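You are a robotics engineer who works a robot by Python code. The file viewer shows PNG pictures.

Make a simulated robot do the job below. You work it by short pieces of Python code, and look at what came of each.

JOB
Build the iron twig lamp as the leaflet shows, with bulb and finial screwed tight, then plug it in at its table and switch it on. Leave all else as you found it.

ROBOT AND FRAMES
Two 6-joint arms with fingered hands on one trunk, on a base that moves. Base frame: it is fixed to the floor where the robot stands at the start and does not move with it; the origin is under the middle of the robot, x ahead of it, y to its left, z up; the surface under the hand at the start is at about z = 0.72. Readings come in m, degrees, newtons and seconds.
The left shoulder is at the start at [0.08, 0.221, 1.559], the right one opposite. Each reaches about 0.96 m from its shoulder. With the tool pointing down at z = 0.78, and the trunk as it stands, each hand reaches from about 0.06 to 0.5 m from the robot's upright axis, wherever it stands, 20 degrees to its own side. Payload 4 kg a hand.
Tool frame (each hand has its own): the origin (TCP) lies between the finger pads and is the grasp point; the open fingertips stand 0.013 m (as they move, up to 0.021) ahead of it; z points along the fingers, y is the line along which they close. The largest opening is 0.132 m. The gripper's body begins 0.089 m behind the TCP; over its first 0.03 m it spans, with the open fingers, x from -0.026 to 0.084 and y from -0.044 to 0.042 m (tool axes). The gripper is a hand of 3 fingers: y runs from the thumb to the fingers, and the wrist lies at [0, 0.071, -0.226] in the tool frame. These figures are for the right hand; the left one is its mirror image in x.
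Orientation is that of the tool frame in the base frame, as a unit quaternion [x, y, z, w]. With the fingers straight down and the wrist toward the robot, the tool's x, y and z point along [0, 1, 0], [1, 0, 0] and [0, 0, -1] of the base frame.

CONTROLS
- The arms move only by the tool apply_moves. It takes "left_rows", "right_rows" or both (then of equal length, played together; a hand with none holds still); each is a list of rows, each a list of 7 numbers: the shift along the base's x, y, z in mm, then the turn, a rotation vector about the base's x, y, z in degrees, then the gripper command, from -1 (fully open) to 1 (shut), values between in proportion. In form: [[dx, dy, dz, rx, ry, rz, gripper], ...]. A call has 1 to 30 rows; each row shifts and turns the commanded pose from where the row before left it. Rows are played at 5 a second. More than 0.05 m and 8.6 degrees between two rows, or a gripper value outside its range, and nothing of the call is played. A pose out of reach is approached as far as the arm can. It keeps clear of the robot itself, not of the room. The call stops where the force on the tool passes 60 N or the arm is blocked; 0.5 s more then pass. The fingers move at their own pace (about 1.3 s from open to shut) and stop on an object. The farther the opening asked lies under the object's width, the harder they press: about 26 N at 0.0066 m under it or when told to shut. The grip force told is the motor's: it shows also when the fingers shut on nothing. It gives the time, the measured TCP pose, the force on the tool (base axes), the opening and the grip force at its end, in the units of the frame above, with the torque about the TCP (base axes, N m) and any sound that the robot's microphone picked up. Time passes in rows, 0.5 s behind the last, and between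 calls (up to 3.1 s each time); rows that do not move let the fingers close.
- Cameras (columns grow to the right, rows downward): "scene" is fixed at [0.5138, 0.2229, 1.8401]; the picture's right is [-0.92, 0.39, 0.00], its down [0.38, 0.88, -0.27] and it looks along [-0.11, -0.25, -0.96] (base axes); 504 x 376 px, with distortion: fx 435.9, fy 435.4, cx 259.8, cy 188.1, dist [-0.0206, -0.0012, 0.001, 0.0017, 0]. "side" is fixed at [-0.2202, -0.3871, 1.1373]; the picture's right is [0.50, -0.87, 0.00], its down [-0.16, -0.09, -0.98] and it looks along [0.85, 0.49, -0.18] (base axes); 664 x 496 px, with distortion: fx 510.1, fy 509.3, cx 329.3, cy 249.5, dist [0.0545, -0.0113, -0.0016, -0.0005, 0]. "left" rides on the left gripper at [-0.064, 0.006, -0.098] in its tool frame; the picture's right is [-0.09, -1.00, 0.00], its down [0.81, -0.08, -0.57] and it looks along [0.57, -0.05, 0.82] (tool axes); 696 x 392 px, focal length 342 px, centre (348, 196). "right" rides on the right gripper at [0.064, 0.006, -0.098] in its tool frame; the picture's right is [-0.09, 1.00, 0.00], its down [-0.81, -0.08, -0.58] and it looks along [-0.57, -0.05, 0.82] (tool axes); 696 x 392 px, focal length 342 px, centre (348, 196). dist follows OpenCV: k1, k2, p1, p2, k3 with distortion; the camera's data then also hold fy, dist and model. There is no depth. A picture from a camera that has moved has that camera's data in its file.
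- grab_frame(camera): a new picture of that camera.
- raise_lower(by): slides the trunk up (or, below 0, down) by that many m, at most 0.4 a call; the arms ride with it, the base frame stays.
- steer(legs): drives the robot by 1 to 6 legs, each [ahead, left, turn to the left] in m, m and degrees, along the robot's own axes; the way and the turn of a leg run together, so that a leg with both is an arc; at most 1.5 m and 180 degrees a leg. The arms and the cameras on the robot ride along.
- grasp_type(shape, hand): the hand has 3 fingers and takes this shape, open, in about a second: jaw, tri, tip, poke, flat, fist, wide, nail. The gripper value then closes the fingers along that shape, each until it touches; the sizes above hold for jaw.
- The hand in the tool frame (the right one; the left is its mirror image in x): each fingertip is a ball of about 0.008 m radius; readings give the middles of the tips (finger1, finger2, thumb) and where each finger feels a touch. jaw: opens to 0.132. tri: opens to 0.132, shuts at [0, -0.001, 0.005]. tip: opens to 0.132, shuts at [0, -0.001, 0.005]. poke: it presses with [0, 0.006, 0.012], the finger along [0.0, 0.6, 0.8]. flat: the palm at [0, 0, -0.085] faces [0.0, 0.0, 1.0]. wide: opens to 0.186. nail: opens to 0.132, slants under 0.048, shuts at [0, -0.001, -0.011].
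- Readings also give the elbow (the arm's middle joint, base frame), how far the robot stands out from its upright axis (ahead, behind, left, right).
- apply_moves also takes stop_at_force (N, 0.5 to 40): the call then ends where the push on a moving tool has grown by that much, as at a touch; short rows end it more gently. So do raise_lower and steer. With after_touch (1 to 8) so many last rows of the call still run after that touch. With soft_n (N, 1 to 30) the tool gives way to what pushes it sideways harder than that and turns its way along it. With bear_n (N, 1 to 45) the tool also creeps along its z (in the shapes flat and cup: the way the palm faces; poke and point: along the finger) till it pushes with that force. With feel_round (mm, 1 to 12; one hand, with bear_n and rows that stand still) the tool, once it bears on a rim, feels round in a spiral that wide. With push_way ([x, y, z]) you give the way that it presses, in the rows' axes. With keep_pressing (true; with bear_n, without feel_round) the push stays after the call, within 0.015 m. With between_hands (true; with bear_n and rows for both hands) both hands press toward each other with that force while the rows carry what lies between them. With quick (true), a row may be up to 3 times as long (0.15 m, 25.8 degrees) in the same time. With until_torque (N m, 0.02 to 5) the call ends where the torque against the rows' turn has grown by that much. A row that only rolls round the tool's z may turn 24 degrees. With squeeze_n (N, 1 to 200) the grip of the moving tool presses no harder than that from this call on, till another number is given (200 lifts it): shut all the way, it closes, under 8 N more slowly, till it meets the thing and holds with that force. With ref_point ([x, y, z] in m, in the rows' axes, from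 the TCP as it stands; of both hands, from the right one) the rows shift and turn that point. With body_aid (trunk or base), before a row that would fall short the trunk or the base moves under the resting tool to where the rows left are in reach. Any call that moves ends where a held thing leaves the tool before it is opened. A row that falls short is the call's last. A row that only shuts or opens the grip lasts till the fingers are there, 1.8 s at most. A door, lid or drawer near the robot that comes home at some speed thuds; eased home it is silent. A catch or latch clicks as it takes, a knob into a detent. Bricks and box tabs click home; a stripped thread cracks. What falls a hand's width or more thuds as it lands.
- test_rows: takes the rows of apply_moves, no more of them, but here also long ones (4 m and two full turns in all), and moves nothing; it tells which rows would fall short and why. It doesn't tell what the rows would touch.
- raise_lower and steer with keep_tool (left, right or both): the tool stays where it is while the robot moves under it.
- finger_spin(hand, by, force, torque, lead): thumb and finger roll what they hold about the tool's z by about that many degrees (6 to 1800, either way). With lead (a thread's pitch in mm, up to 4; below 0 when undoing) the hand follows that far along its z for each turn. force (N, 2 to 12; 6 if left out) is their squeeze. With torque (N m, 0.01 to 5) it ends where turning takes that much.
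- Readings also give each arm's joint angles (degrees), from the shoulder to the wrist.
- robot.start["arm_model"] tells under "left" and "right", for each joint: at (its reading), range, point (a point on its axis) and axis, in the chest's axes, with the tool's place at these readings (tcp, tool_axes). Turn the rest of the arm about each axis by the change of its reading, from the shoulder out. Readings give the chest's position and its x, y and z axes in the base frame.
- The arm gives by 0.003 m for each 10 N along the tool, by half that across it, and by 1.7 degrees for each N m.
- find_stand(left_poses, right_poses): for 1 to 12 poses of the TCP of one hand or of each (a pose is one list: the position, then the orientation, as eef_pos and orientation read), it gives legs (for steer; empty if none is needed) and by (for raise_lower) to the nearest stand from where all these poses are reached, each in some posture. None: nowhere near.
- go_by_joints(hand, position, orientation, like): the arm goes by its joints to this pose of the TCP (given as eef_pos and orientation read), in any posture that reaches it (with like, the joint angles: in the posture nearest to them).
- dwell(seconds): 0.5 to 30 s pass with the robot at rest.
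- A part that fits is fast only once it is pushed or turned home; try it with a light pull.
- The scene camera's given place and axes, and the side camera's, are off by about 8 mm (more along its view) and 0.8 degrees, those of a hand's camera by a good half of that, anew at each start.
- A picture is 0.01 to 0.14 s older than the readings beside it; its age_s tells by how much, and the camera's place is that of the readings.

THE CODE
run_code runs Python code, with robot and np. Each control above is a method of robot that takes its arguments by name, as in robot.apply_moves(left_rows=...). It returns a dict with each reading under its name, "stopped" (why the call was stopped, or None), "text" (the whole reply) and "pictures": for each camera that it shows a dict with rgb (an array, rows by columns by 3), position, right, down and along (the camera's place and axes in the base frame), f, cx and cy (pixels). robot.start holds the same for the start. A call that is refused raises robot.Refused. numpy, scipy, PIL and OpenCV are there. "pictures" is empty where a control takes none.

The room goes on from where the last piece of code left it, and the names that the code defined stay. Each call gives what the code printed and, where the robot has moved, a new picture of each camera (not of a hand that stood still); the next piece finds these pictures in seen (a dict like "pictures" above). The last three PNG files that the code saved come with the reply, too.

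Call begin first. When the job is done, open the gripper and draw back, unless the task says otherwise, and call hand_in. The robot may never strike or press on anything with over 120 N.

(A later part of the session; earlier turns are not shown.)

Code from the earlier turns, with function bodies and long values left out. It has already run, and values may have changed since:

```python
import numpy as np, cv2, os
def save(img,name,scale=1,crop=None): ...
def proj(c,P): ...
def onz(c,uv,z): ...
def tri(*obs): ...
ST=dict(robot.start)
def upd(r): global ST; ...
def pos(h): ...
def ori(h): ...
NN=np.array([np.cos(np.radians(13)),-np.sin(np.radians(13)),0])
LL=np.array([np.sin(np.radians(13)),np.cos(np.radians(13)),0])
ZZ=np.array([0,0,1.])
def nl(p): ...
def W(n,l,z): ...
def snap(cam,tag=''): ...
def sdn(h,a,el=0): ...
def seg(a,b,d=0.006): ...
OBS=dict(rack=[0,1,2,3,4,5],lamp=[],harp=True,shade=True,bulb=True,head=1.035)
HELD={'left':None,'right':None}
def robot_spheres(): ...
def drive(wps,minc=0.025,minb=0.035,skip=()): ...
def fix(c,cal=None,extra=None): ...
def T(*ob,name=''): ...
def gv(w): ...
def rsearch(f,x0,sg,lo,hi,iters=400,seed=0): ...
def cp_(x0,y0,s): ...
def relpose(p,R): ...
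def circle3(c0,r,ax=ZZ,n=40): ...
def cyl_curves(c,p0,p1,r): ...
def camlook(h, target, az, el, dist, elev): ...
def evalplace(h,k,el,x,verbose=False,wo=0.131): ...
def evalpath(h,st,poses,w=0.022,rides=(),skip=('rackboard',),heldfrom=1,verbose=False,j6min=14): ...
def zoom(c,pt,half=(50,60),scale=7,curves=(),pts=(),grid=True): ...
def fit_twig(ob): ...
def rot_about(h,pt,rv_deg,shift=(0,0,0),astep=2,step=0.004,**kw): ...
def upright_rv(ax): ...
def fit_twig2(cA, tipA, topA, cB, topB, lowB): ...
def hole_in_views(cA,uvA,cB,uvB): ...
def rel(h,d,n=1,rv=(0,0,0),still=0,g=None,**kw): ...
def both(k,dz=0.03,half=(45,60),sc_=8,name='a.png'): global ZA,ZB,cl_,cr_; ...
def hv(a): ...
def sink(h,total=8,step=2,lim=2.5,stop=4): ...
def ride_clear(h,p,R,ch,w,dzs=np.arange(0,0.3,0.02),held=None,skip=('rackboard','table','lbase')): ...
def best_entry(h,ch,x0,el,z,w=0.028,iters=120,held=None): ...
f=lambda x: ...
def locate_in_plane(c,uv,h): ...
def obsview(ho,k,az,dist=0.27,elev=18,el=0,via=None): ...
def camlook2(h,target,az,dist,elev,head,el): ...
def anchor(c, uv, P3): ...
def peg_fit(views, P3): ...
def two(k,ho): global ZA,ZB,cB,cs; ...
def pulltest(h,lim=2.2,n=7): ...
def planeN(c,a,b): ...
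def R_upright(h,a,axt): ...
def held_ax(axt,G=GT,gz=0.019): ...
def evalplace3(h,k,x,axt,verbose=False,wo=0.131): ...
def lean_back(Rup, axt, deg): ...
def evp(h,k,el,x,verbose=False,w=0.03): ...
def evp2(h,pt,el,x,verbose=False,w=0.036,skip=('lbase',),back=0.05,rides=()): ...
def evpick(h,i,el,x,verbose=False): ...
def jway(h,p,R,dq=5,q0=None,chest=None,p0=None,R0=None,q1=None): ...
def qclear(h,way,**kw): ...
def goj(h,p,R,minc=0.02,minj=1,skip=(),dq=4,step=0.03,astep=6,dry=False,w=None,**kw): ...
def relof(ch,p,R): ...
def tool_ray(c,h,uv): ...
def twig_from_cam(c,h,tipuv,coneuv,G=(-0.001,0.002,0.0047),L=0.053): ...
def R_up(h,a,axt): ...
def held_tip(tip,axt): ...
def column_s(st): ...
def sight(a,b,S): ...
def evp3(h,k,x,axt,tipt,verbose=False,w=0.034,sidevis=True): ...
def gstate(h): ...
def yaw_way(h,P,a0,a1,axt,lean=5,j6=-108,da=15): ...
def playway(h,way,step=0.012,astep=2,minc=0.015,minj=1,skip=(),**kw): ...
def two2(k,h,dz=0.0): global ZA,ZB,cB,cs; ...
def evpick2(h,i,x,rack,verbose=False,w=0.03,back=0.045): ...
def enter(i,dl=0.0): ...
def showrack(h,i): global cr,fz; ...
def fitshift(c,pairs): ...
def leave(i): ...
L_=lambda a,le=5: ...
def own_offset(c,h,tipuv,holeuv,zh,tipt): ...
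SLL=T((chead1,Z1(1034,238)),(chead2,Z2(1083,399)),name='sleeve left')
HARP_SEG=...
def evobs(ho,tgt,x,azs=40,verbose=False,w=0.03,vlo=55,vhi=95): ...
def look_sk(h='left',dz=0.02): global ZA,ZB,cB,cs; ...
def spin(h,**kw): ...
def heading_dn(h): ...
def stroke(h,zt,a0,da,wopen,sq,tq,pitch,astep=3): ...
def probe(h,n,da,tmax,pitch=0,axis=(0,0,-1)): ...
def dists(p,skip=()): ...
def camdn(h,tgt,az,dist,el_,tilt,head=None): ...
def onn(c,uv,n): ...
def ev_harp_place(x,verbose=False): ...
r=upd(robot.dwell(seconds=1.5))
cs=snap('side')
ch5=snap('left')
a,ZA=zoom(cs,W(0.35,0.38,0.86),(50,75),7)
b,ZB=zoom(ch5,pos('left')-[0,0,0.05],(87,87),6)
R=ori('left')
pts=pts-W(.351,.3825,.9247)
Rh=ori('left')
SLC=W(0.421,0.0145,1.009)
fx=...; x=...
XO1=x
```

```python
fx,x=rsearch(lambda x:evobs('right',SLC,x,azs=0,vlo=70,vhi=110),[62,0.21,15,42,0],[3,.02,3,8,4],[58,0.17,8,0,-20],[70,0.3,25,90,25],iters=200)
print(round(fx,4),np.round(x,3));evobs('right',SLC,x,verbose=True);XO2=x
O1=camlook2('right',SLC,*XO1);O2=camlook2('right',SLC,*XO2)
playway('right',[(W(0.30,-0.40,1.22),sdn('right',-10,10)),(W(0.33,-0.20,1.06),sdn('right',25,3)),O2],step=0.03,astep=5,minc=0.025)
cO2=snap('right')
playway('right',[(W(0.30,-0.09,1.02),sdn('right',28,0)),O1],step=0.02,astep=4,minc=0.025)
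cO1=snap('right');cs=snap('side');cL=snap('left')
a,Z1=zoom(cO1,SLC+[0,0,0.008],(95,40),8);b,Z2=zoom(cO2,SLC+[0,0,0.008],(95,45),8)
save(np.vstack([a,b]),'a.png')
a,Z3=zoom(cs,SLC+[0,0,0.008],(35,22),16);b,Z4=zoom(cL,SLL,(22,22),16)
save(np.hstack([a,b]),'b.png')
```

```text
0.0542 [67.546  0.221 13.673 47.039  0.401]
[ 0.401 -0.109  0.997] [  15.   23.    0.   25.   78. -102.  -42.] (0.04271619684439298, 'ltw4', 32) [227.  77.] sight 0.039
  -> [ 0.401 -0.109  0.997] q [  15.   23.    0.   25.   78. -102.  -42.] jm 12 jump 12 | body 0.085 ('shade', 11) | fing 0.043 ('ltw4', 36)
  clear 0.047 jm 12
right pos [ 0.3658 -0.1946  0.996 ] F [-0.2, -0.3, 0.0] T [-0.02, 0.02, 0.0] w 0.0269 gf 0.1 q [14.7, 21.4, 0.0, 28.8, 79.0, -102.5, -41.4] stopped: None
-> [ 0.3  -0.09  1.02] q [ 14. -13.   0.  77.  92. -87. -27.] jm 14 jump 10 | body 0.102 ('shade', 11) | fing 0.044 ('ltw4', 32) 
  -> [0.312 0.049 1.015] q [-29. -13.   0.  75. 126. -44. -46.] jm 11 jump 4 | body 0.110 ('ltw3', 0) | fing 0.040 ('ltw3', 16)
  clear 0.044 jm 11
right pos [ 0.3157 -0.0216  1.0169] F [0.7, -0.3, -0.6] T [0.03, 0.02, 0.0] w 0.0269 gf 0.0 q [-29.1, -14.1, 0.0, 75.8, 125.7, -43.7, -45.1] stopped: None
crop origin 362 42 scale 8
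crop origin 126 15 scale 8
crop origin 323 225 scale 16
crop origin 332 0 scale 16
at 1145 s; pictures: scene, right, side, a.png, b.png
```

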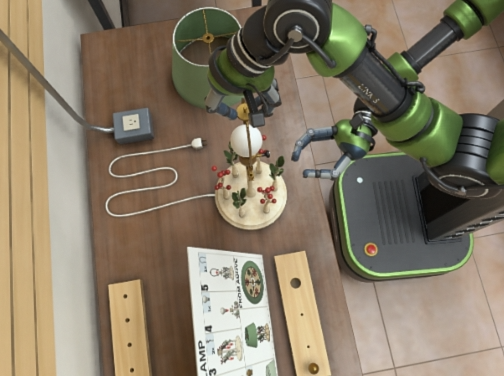

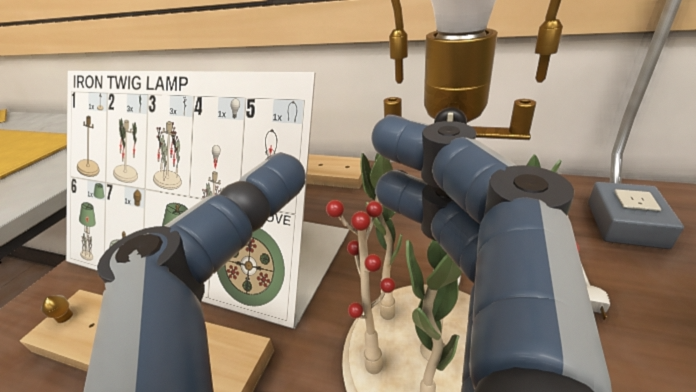

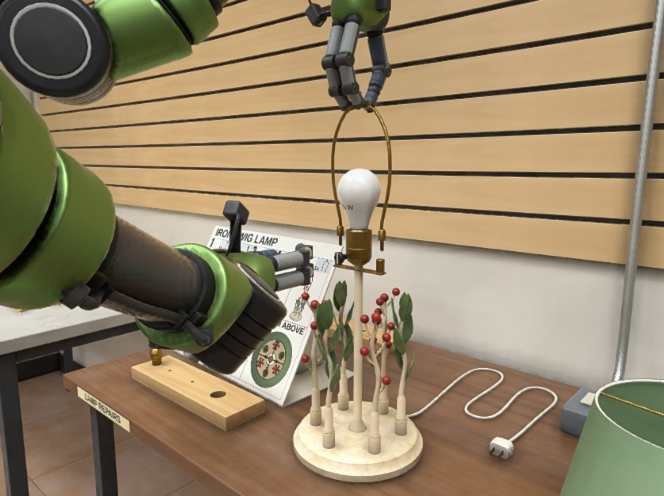

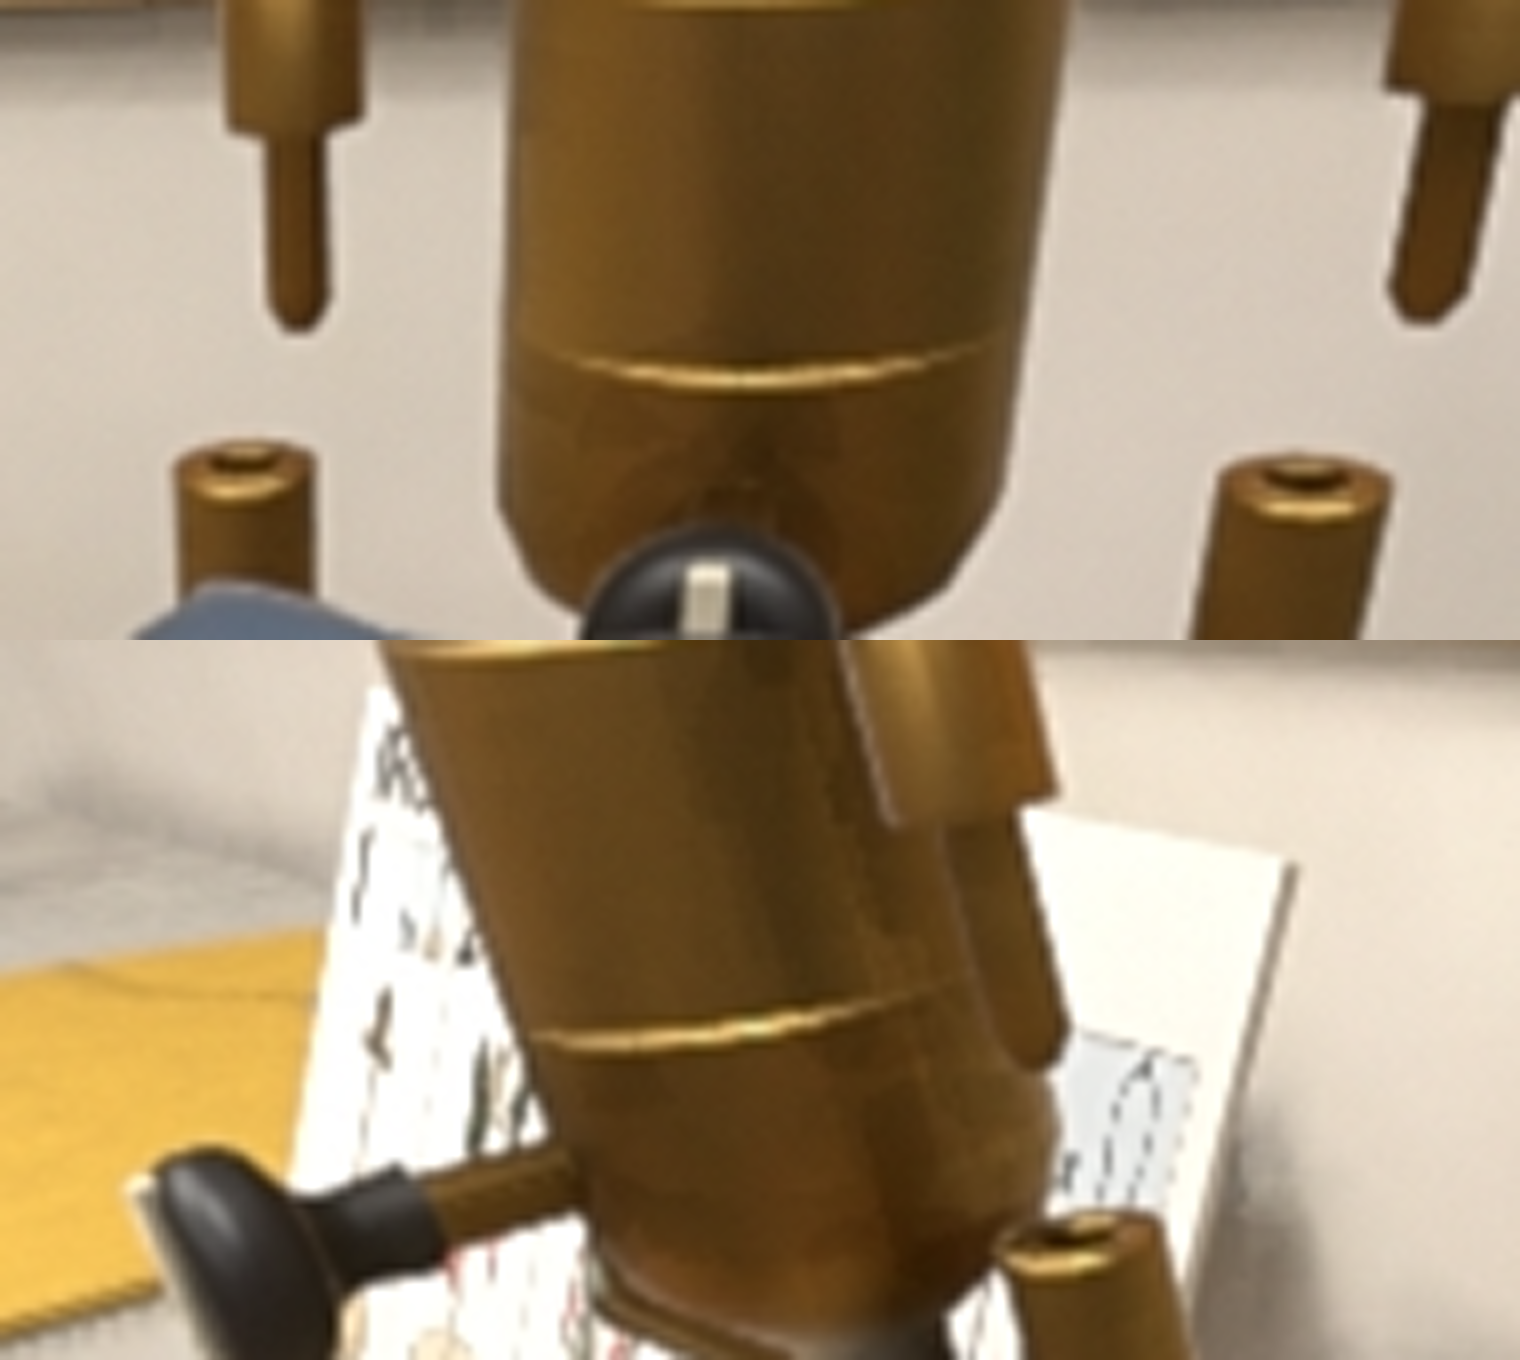

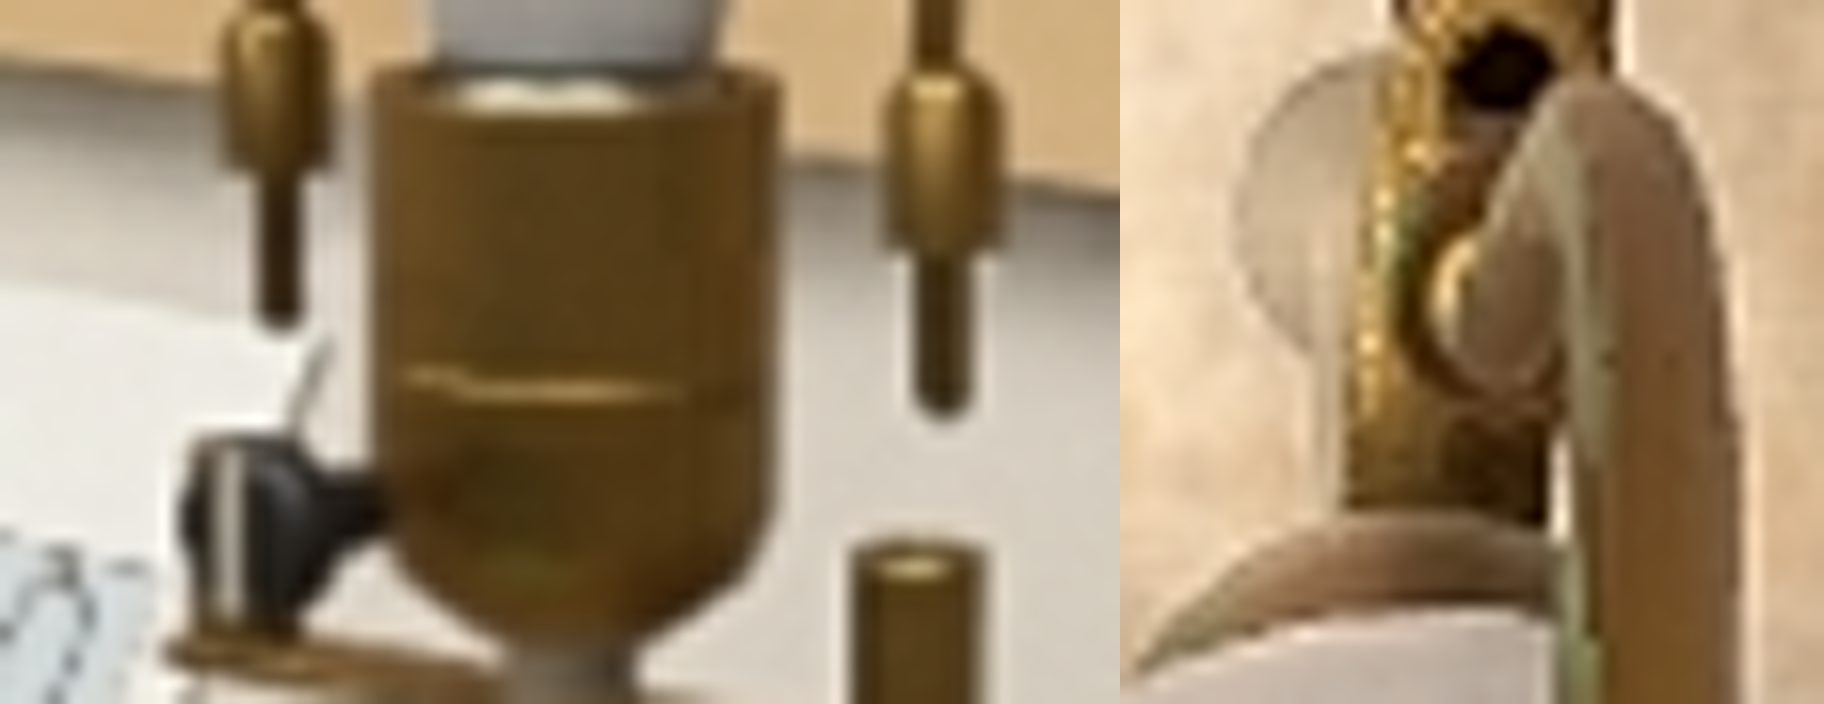

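```python
HR=T((cO1,Z1(1305,480)),(cO2,Z2(1080,600)),name='hole R')
HLs=T((cO1,Z1(245,463)),(cL,Z4(382,68)),name='hole L')
print(nl(onz(fix(cO1),Z1(245,463),HR[2])))
HLm=HR+0.076*LL
print('pred L',proj(anchor(cO1,Z1(1305,480),HR),HLm),Z1(245,463))
def pins(cO,ZO,cs,ZS,hR,hL,tR,tL,shR,stR,stL,extra=None):
    aR=anchor(cO,ZO(*hR),HR);aL=anchor(cO,ZO(*hL),HLm);aS=anchor(cs,ZS(*shR),HR)
    pR,e=tri((aR,ZO(*tR)),(aS,ZS(*stR)));pL,e2=tri((aL,ZO(*tL)),(aS,ZS(*stL)))
    print('R',np.round(nl(pR-HR)*1000,1),e,'L',np.round(nl(pL-HLm)*1000,1),e2);return pR,pL
pR,pL=pins(cO1,Z1,cs,Z3,(1305,480),(245,463),(1423,318),(298,328),(918,556),(944,415),(279,325))
pR2,e=tri((anchor(cO1,Z1(1305,480),HR),Z1(1423,318)),(anchor(cO2,Z2(1080,600),HR),Z2(1040,426)));print('R by O1+O2',np.round(nl(pR2-HR)*1000,1),e)
fo=onz(anchor(cL,Z4(382,68),HLm),Z4(372,290),HLm[2]+0.034);print('L ferrule own',np.round(nl(fo-HLm)*1000,1))
print('disc',np.round(nl(pos('left')+ori('left')@np.array([0,0.001,0.005])-(HR+HLm)/2)*1000,1))
```

```text
hole R nl [ 0.4221 -0.0224  1.0061] err mm [0.1 0.1]
hole L nl [0.4204 0.053  1.0066] err mm [0.2 0.2]
[0.4216 0.0534 1.0061]
pred L [392.0624  99.2709] (392.1875, 99.4375)
R [-3.2 -4.7 12.7] [0.0004, 0.0004] L [-0.9 -4.6 11.4] [0.0005, 0.0005]
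R by O1+O2 [-2.4 -4.8 12.4] [0.0003, 0.0003]
L ferrule own [-0.5 -5.8 34. ]
disc [ -1.6  -1.4 209.3]
at 1145 s; pictures: none, as the robot has not moved
```

```python
mid=(pR+pL)/2;mid=mid+0.25*(pR2-pR)
tgt=(HR+HLm)/2+[0,0,0.0035]
rot_about('left',mid,0.85*NN+1.5*ZZ,shift=tgt-mid,astep=0.5,step=0.002)
def look_harp():
    global cO1,cs,cL,Z1,Z3,Z4
    cO1=snap('right');cs=snap('side');cL=snap('left')
    a,Z1=zoom(cO1,SLC+[0,0,0.008],(95,40),8)
    b,Z3=zoom(cs,SLC+[0,0,0.008],(32,22),14);c,Z4=zoom(cL,SLL,(22,22),14)
    bc=np.hstack([b,c]);bc=np.pad(bc,((0,0),(0,a.shape[1]-bc.shape[1]),(0,0)))
    save(np.vstack([a,bc]),'a.png')
look_harp()
```

```text
left pos [ 0.416  -0.0806  1.2099] F [0.5, -0.5, -0.5] T [0.0, -0.01, 0.0] w 0.0233 gf 10.1 q [-27.0, 23.2, 0.0, 105.5, -22.6, -94.0, -153.8] stopped: None
crop origin 362 42 scale 8
crop origin 326 225 scale 14
crop origin 330 0 scale 14
at 1146 s; pictures: scene, left, side, a.png
```

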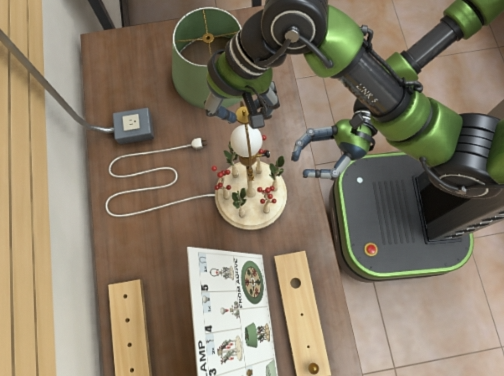

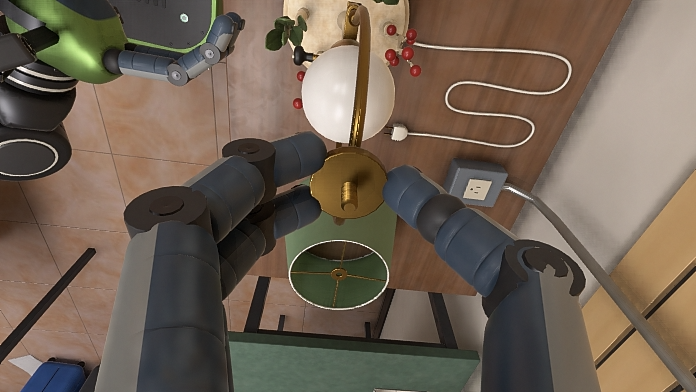

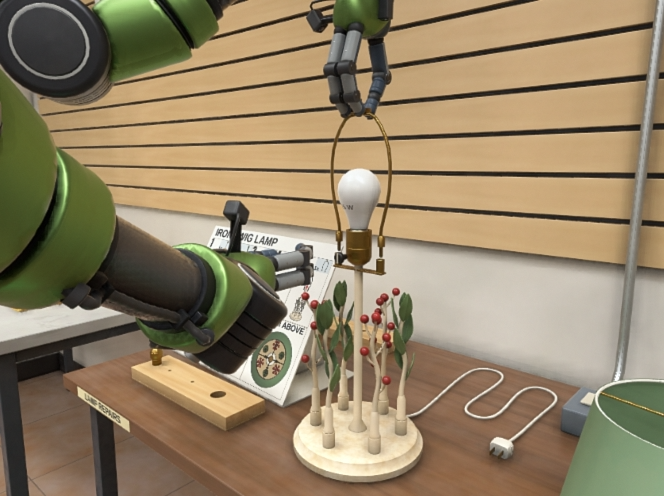

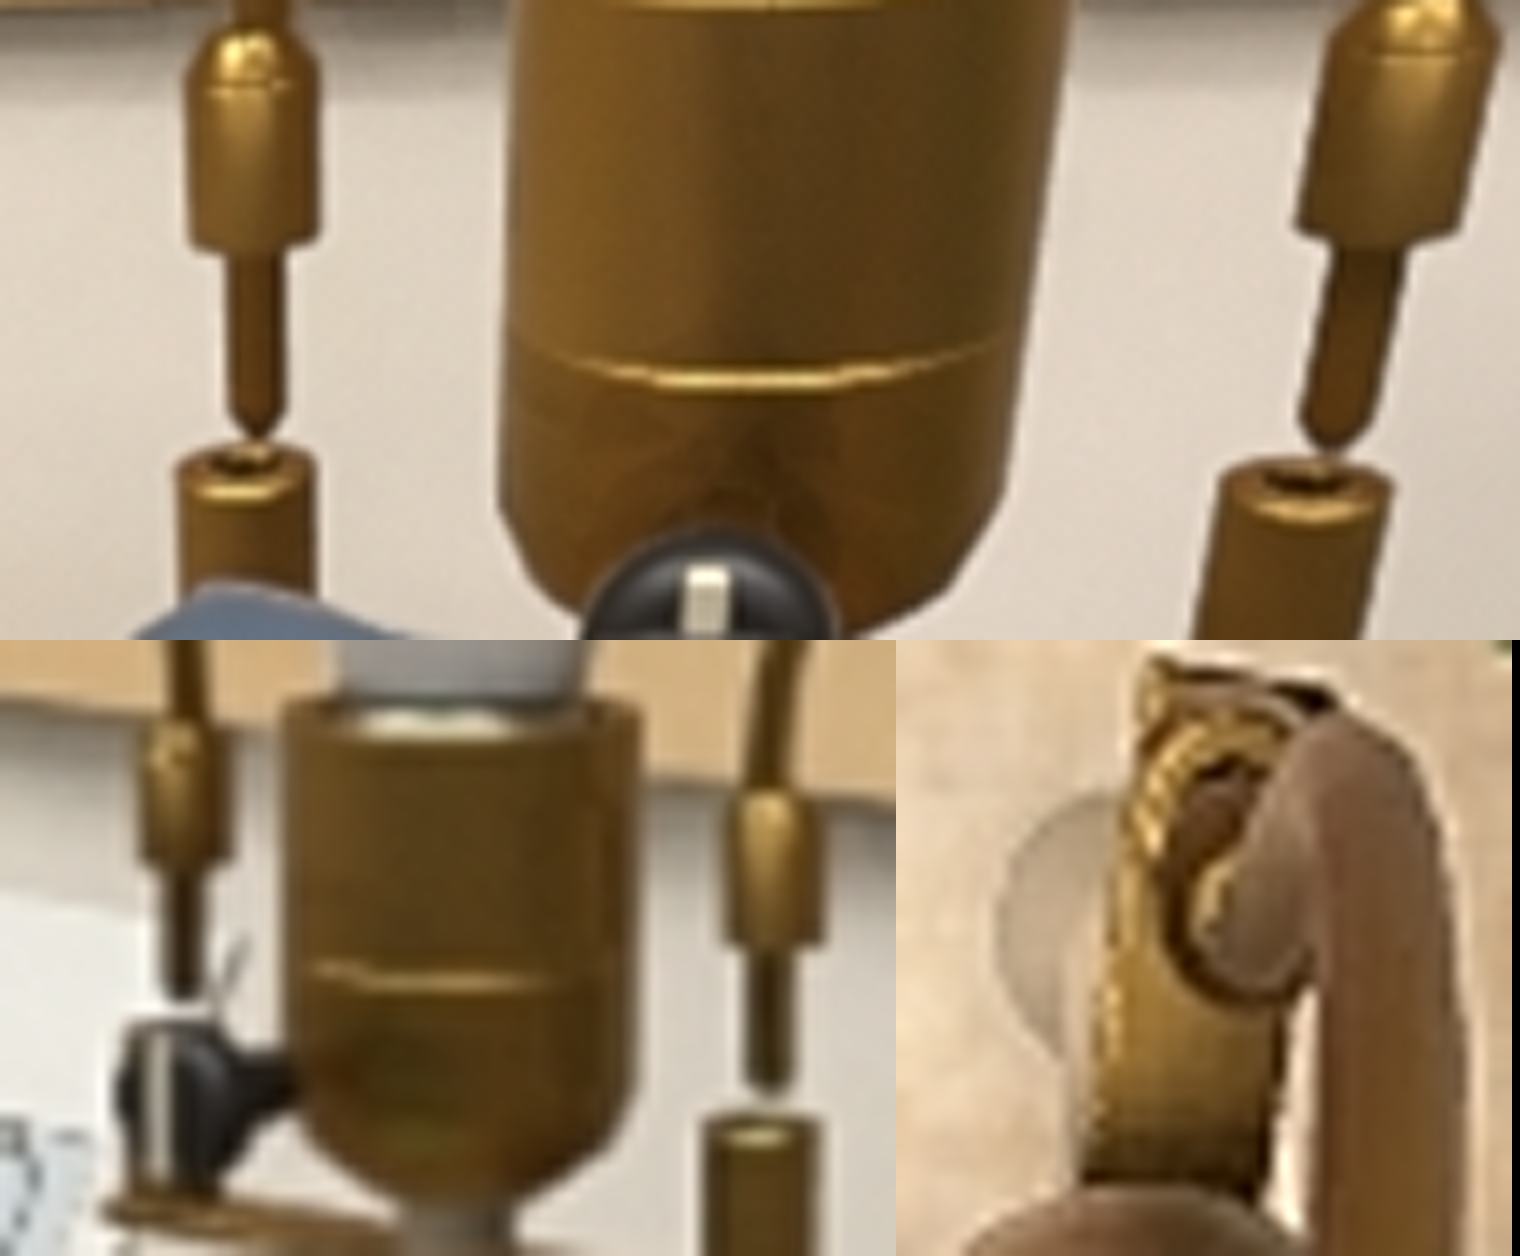

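```python
pR,pL=pins(cO1,Z1,cs,Z3,(1305,484),(245,466),(1333,445),(257,434),(762,1124-640),(770,1092-640),(184,996-640))
d=((HR+HLm)-(pR+pL))/2;d[2]=0
rel('left',d*1000,2,quiet=True)
r=sink('left',total=9,step=1.5,lim=1.0,stop=4)
look_harp();gstate('left')
```

```text
R [-0.5 -1.2  3.2] [0.0002, 0.0002] L [ 0.2 -1.1  3.1] [0.0005, 0.0005]
sank -0.3 [0.15, 0.33, -1.35] None
sank 1.6 [-0.33, -0.06, -0.69] None
sank 4.9 [-0.13, -0.02, -0.8] None
sank 6.5 [0.19, 0.25, -0.98] None
sank 7.8 [0.3, 0.24, -0.75] None
sank 8.5 [-0.19, -0.03, -0.56] None
crop origin 362 42 scale 8
crop origin 326 225 scale 14
crop origin 330 0 scale 14
left 0.0232 10.3 [[-0.0093, 0.0144, 0.0049], [0.0082, 0.0147, 0.0044], [0.0007, -0.0128, 0.0038]]
at 1154 s; pictures: scene, left, side, a.png
```

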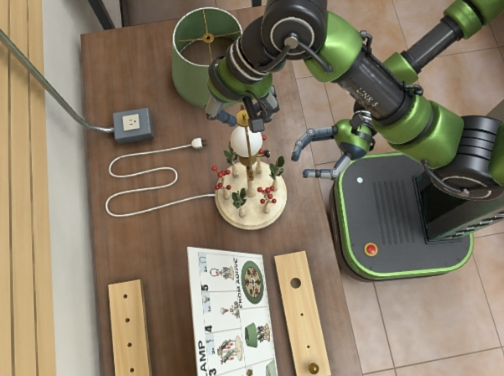

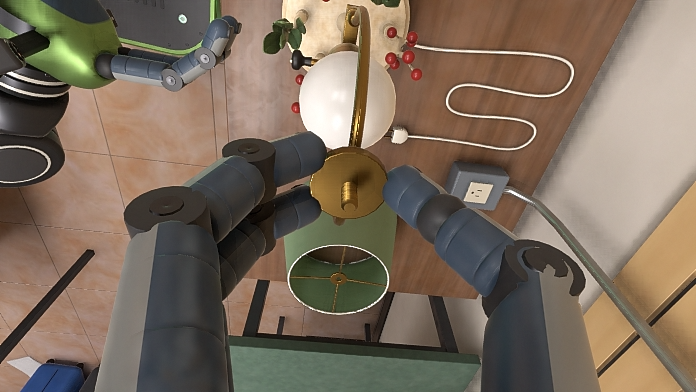

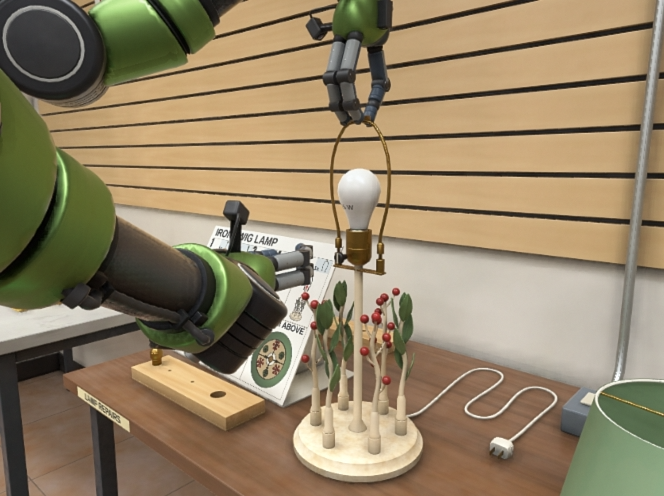

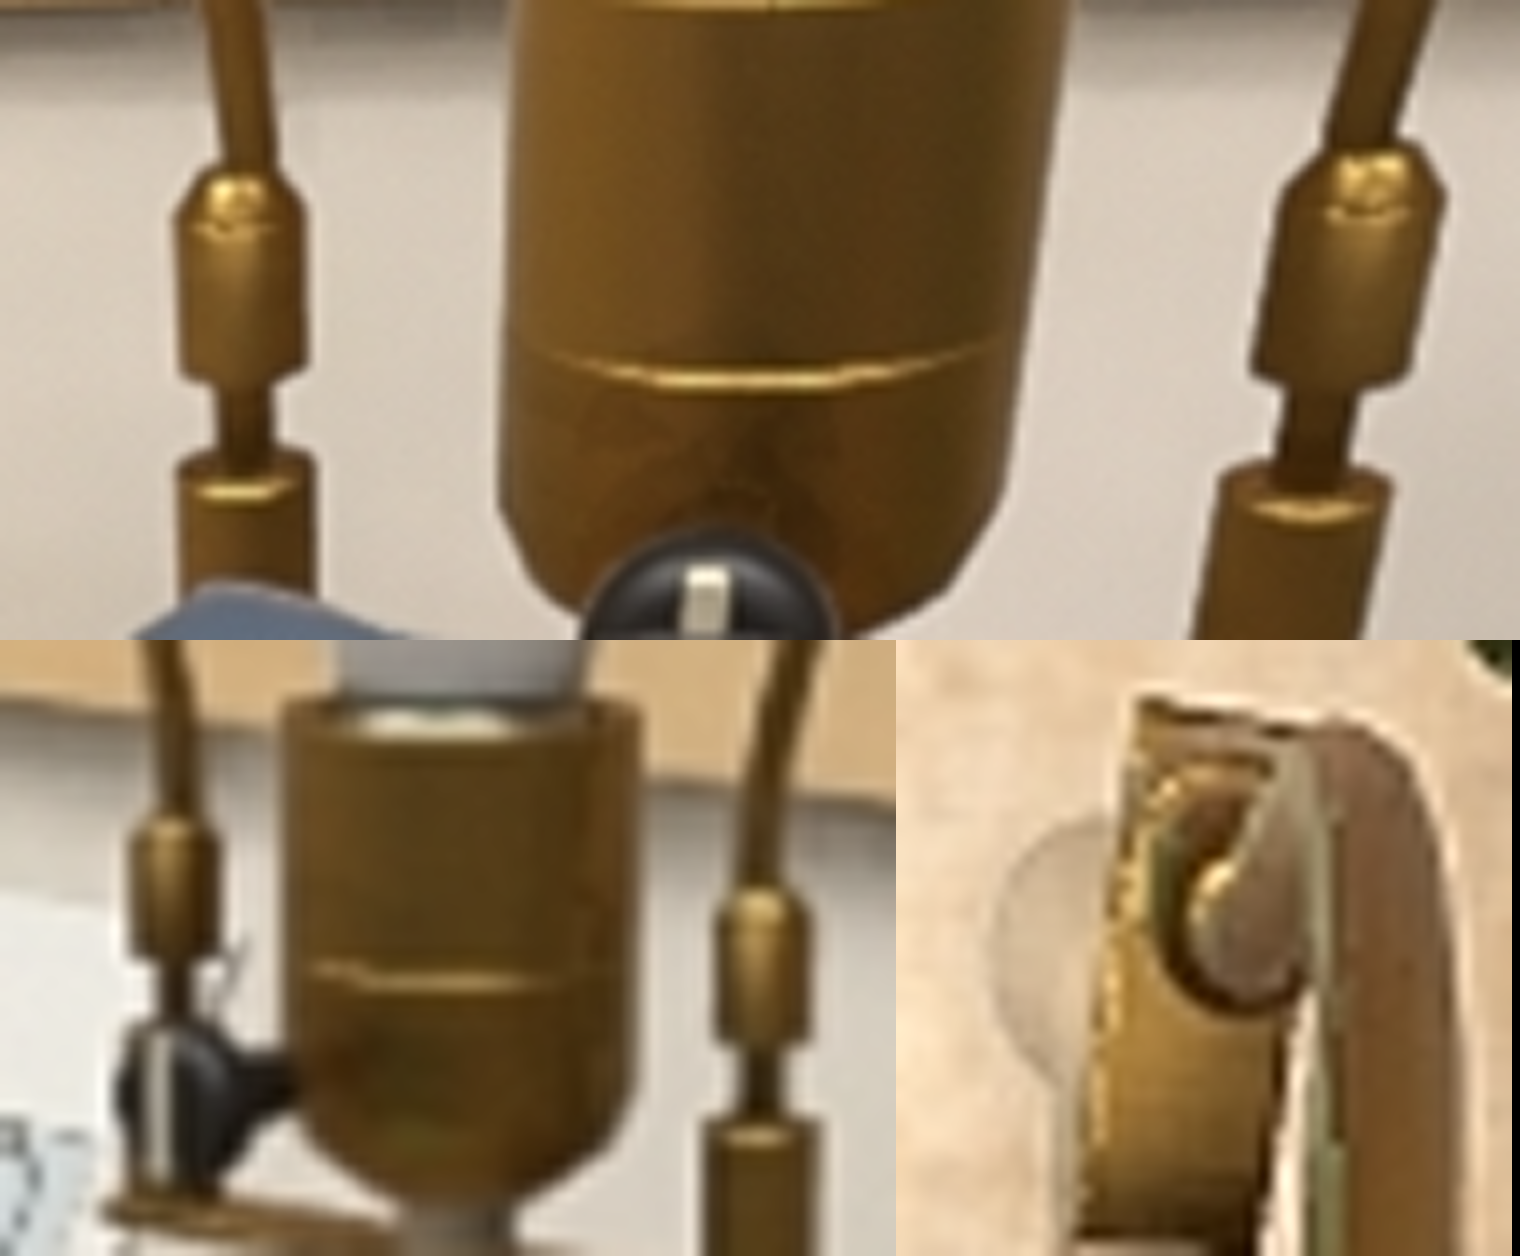

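```python
rel('left',(0,0,0),1,still=2,squeeze_n=16,quiet=True)
r=sink('left',total=15,step=1.5,lim=5.5,stop=9)
print(r.get('heard'))
look_harp();gstate('left')
```

```text
sank -0.3 [-0.41, 0.12, -0.61] None
sank 1.9 [0.01, -0.35, -0.58] None
sank 5.2 [0.01, 0.04, -0.64] None
sank 6.6 [-0.08, 0.15, -0.73] None
sank 7.8 [-0.31, 0.13, -0.42] None
sank 8.8 [-0.27, -0.48, 1.34] None
sank 8.8 [0.62, -0.49, 3.28] None
sank 9.3 [1.09, 0.07, 6.68] None
None
crop origin 363 42 scale 8
crop origin 326 225 scale 14
crop origin 330 0 scale 14
left 0.0243 16.1 [[-0.0095, 0.0135, 0.0039], [0.0082, 0.0149, 0.0037], [0.0006, -0.0121, 0.0034]]
at 1165 s; pictures: scene, left, side, a.png
```

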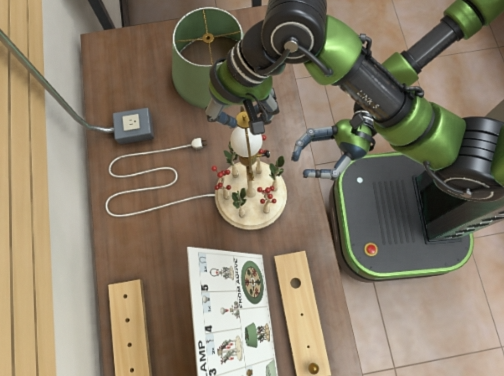

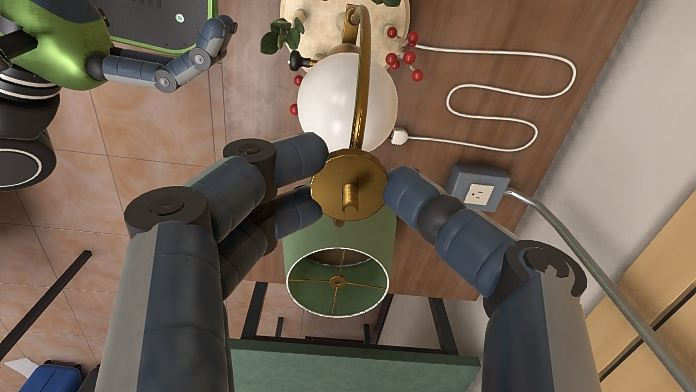

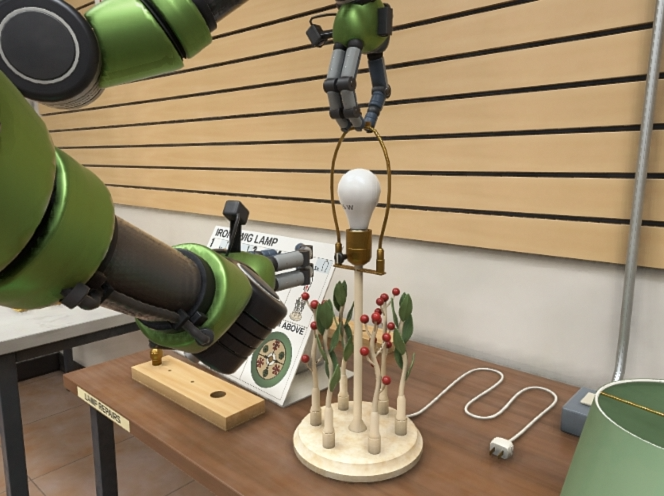

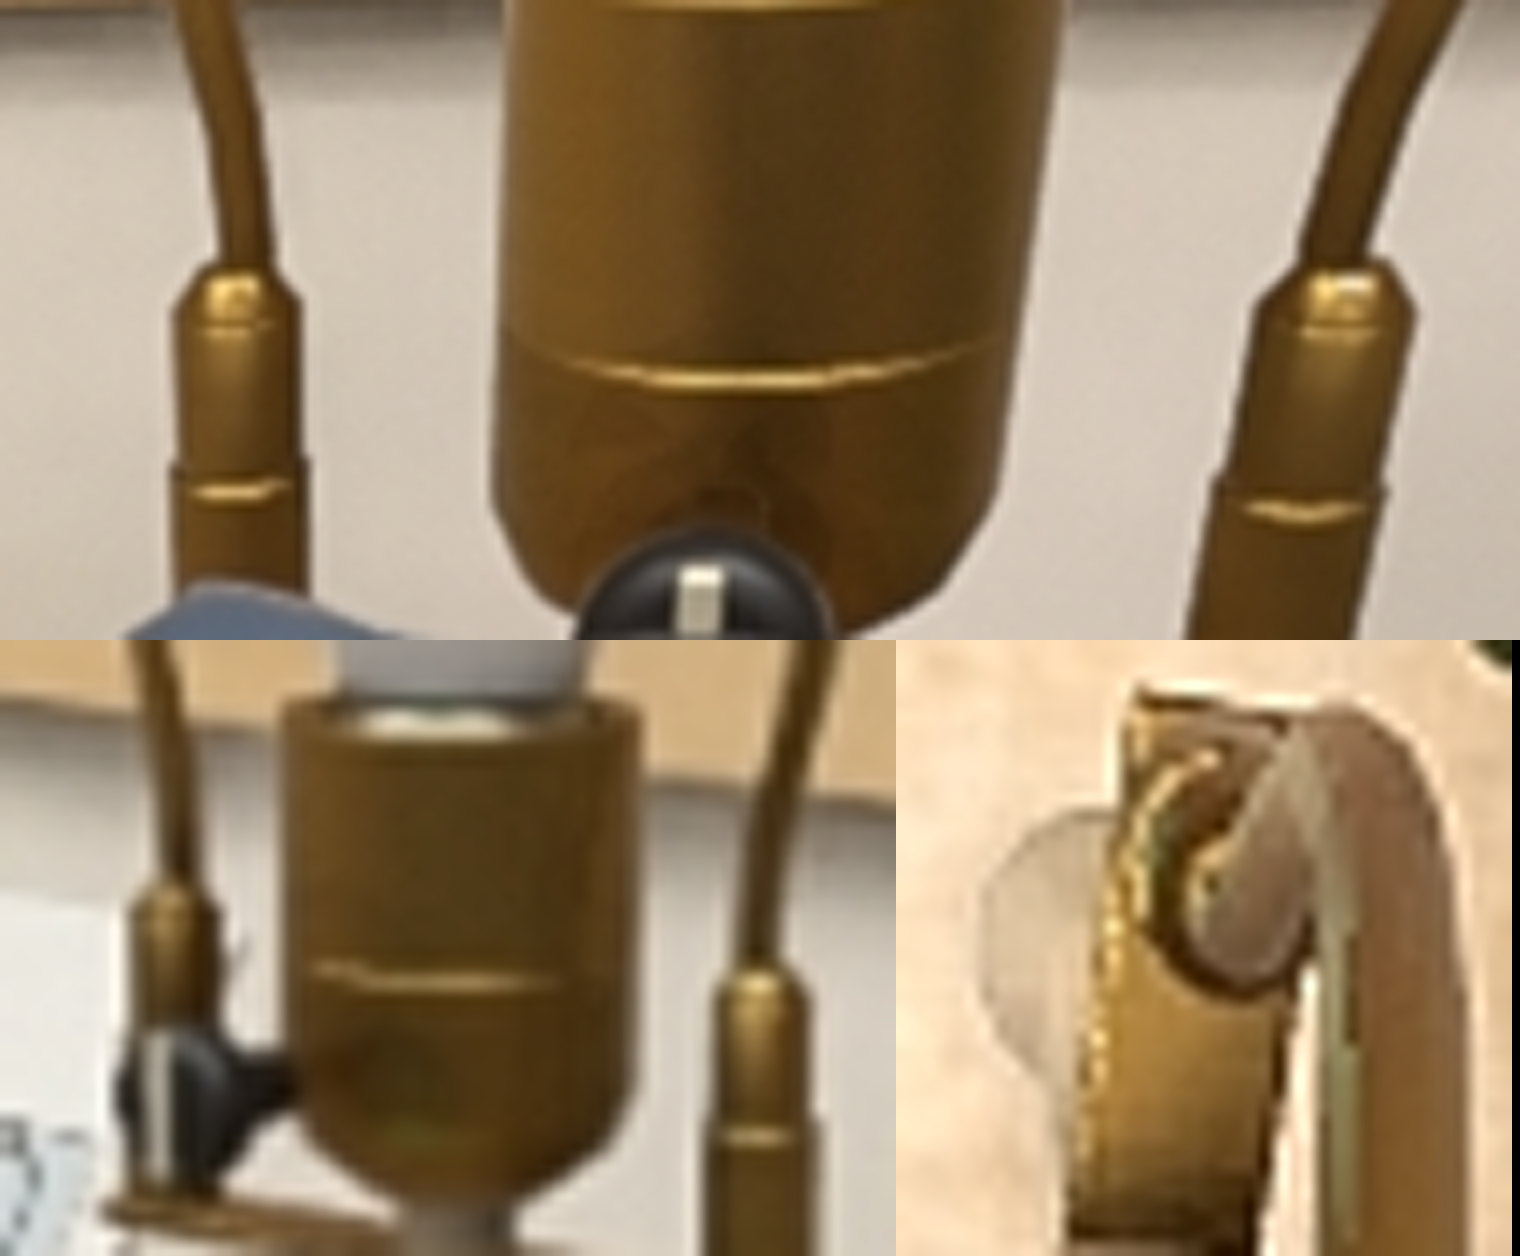

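```python
ok=pulltest('left',lim=2.8,n=9);print(ok)
look_harp();gstate('left')
```

```text
up 0.3 [1.3, 0.22, 4.78]
up 0.5 [1.9, 0.15, 2.77]
up 0.7 [2.87, -0.36, 0.8]
up 1.0 [1.82, 0.33, -1.37]
up 0.6 [1.63, 0.08, -3.16]
True
crop origin 363 42 scale 8
crop origin 326 225 scale 14
crop origin 331 0 scale 14
left 0.0241 15.7 [[-0.0094, 0.0135, 0.0042], [0.008, 0.0154, 0.0035], [0.0009, -0.013, 0.0041]]
at 1170 s; pictures: scene, side, a.png
```

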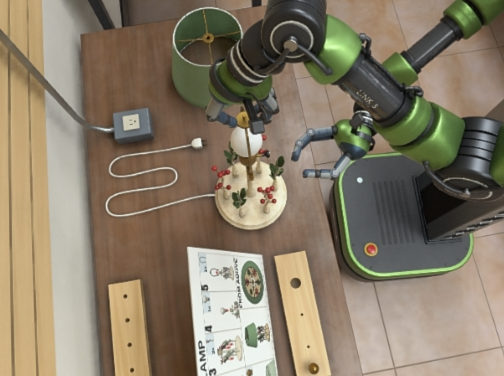

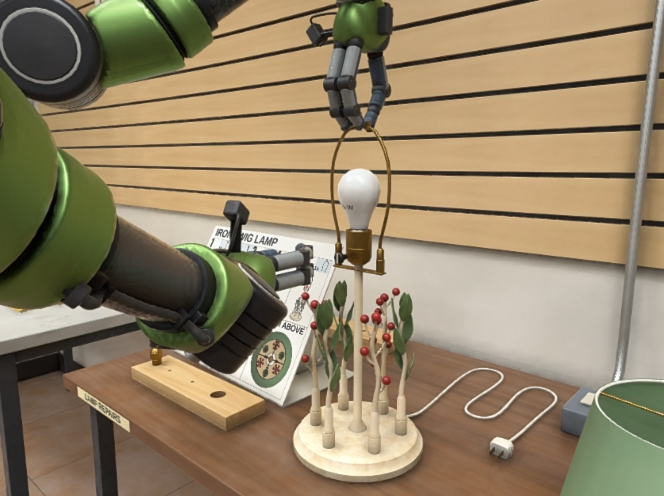

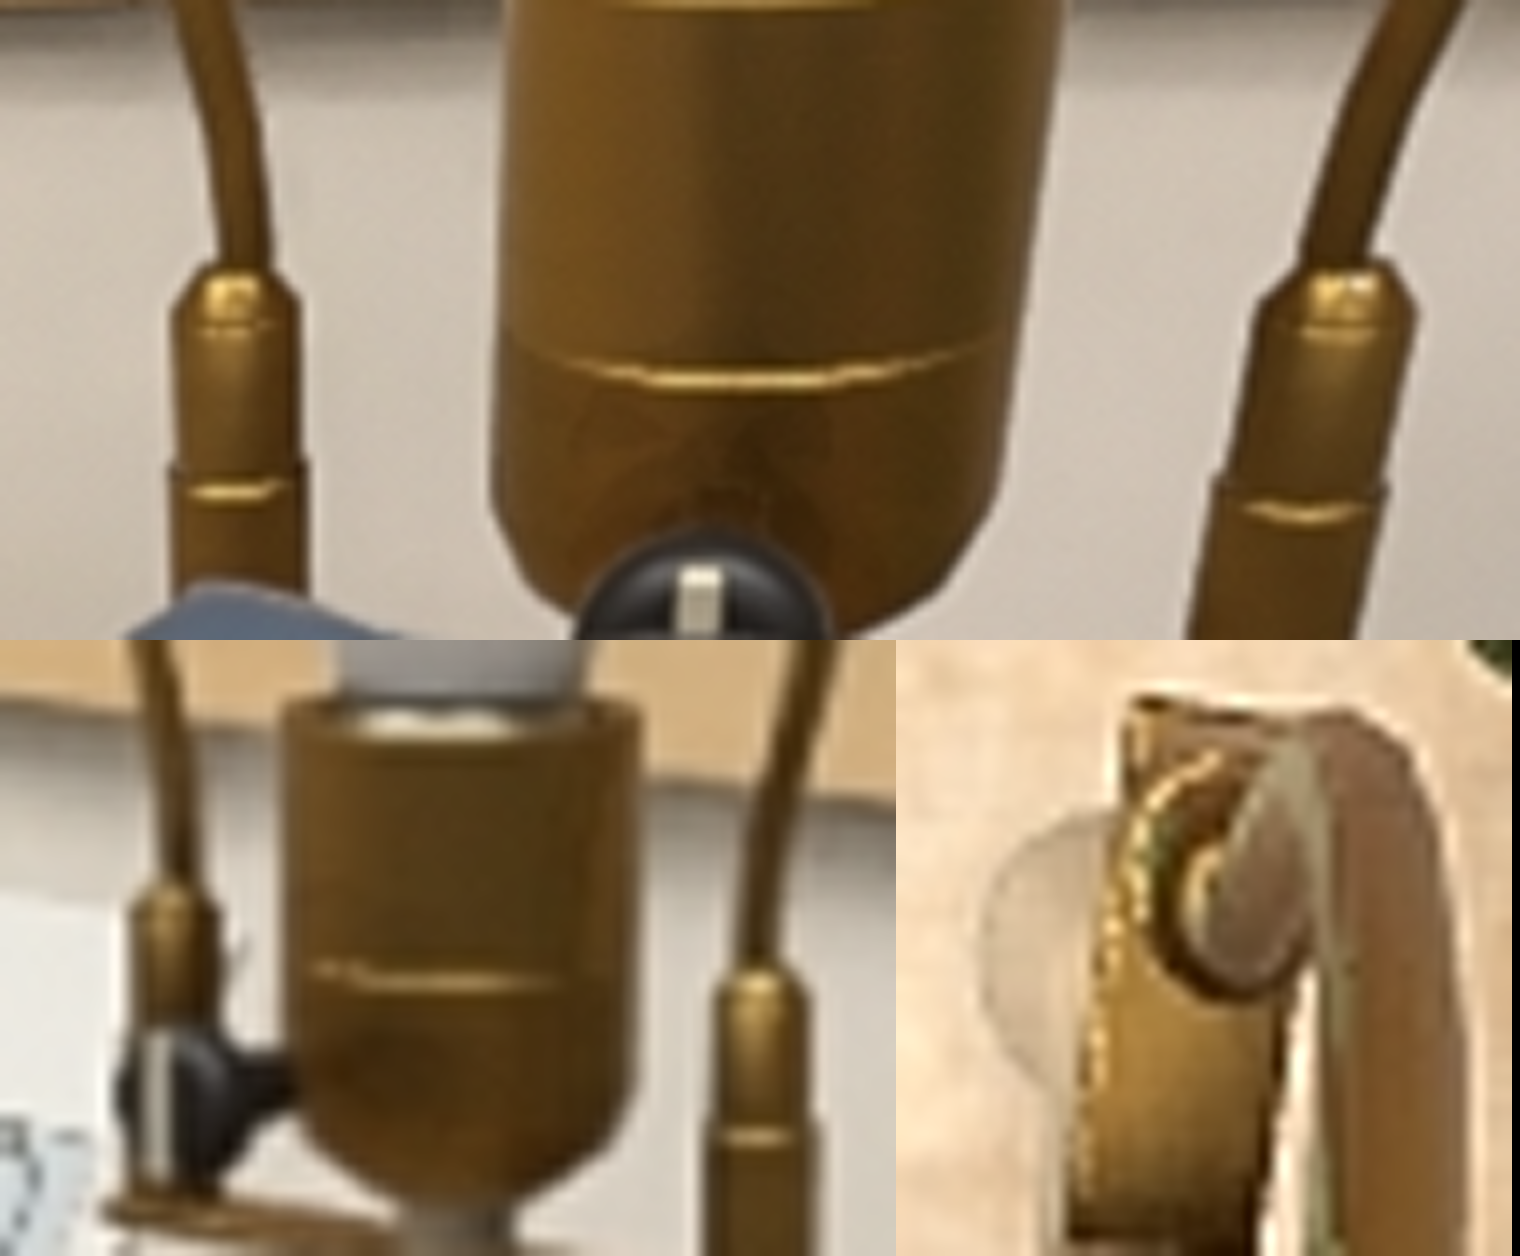

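```python
h='left'
PH=pos(h).copy();RH=ori(h).copy()
r=rel(h,(0,0,0),1,g=gv(0.05),still=2)
print(ST['left_touch'] if 'left_touch' in r else 'no touch')
cH0=snap('left');cHs=snap('side');cHr=snap('right')
r=rel(h,(0,0,30),4,still=1)
HELD['left']=None;OBS['lharp']=True
cH1=snap('left')
```

```text
left pos [ 0.4149 -0.0801  1.1931] F [-0.4, -0.3, 0.5] T [-0.01, 0.02, 0.01] w 0.0501 gf 0.0 q [-27.1, 21.8, 0.0, 104.5, -22.6, -91.7, -152.8] stopped: None
no touch
left pos [ 0.4158 -0.0793  1.2229] F [0.0, 0.9, 0.6] T [0.0, -0.01, -0.02] w 0.0501 gf 0.0 q [-26.9, 24.1, 0.0, 106.5, -22.6, -95.7, -154.6] stopped: None
at 1172 s; pictures: scene, left, side
```

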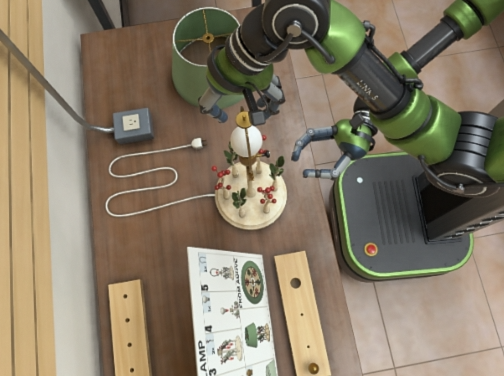

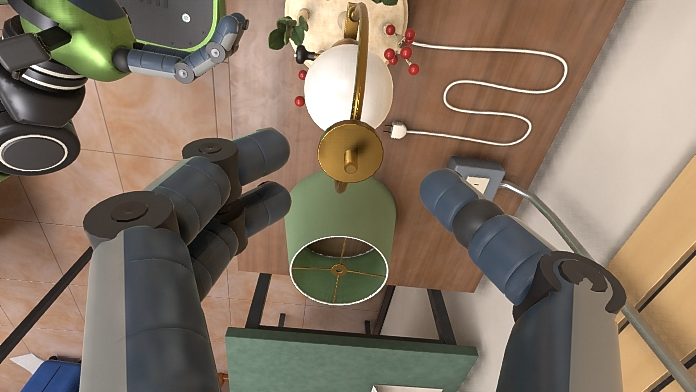

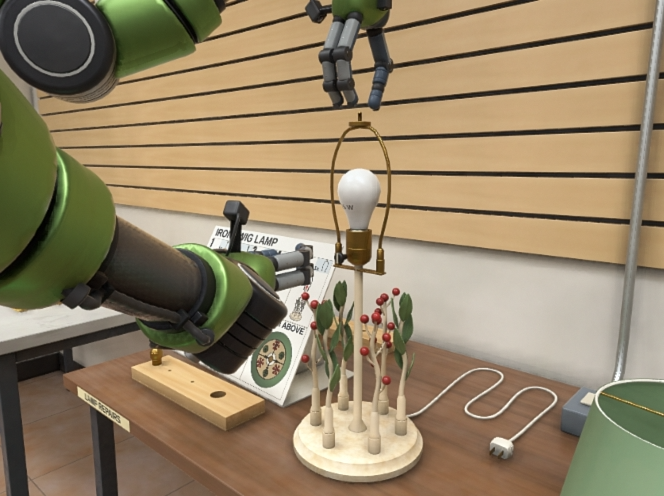

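```python
DISC=W(0.4222,0.015,1.189)
def studcurves(D): return [circle3(D,0.0145),circle3(D+[0,0,0.013],0.0025)]
ims=[]
for c in (cH0,cH1):
    im,m=zoom(c,DISC,(55,55),7,[proj(fix(c),x) for x in studcurves(DISC)]);ims.append(im)
save(np.hstack(ims),'a.png')
im,m=zoom(cHs,DISC,(40,40),9,[proj(fix(cHs),x) for x in studcurves(DISC)]);save(im,'b.png')
im,m=zoom(cH1,W(0.463,-0.374,0.885),(70,70),7);save(im,'c.png')
print(nl(PH))
```

```text
crop origin 301 127 scale 7
crop origin 299 96 scale 7
crop origin 320 81 scale 9
crop origin 268 199 scale 7
[0.4223 0.0148 1.1925]
at 1172 s; pictures: a.png, b.png, c.png
```

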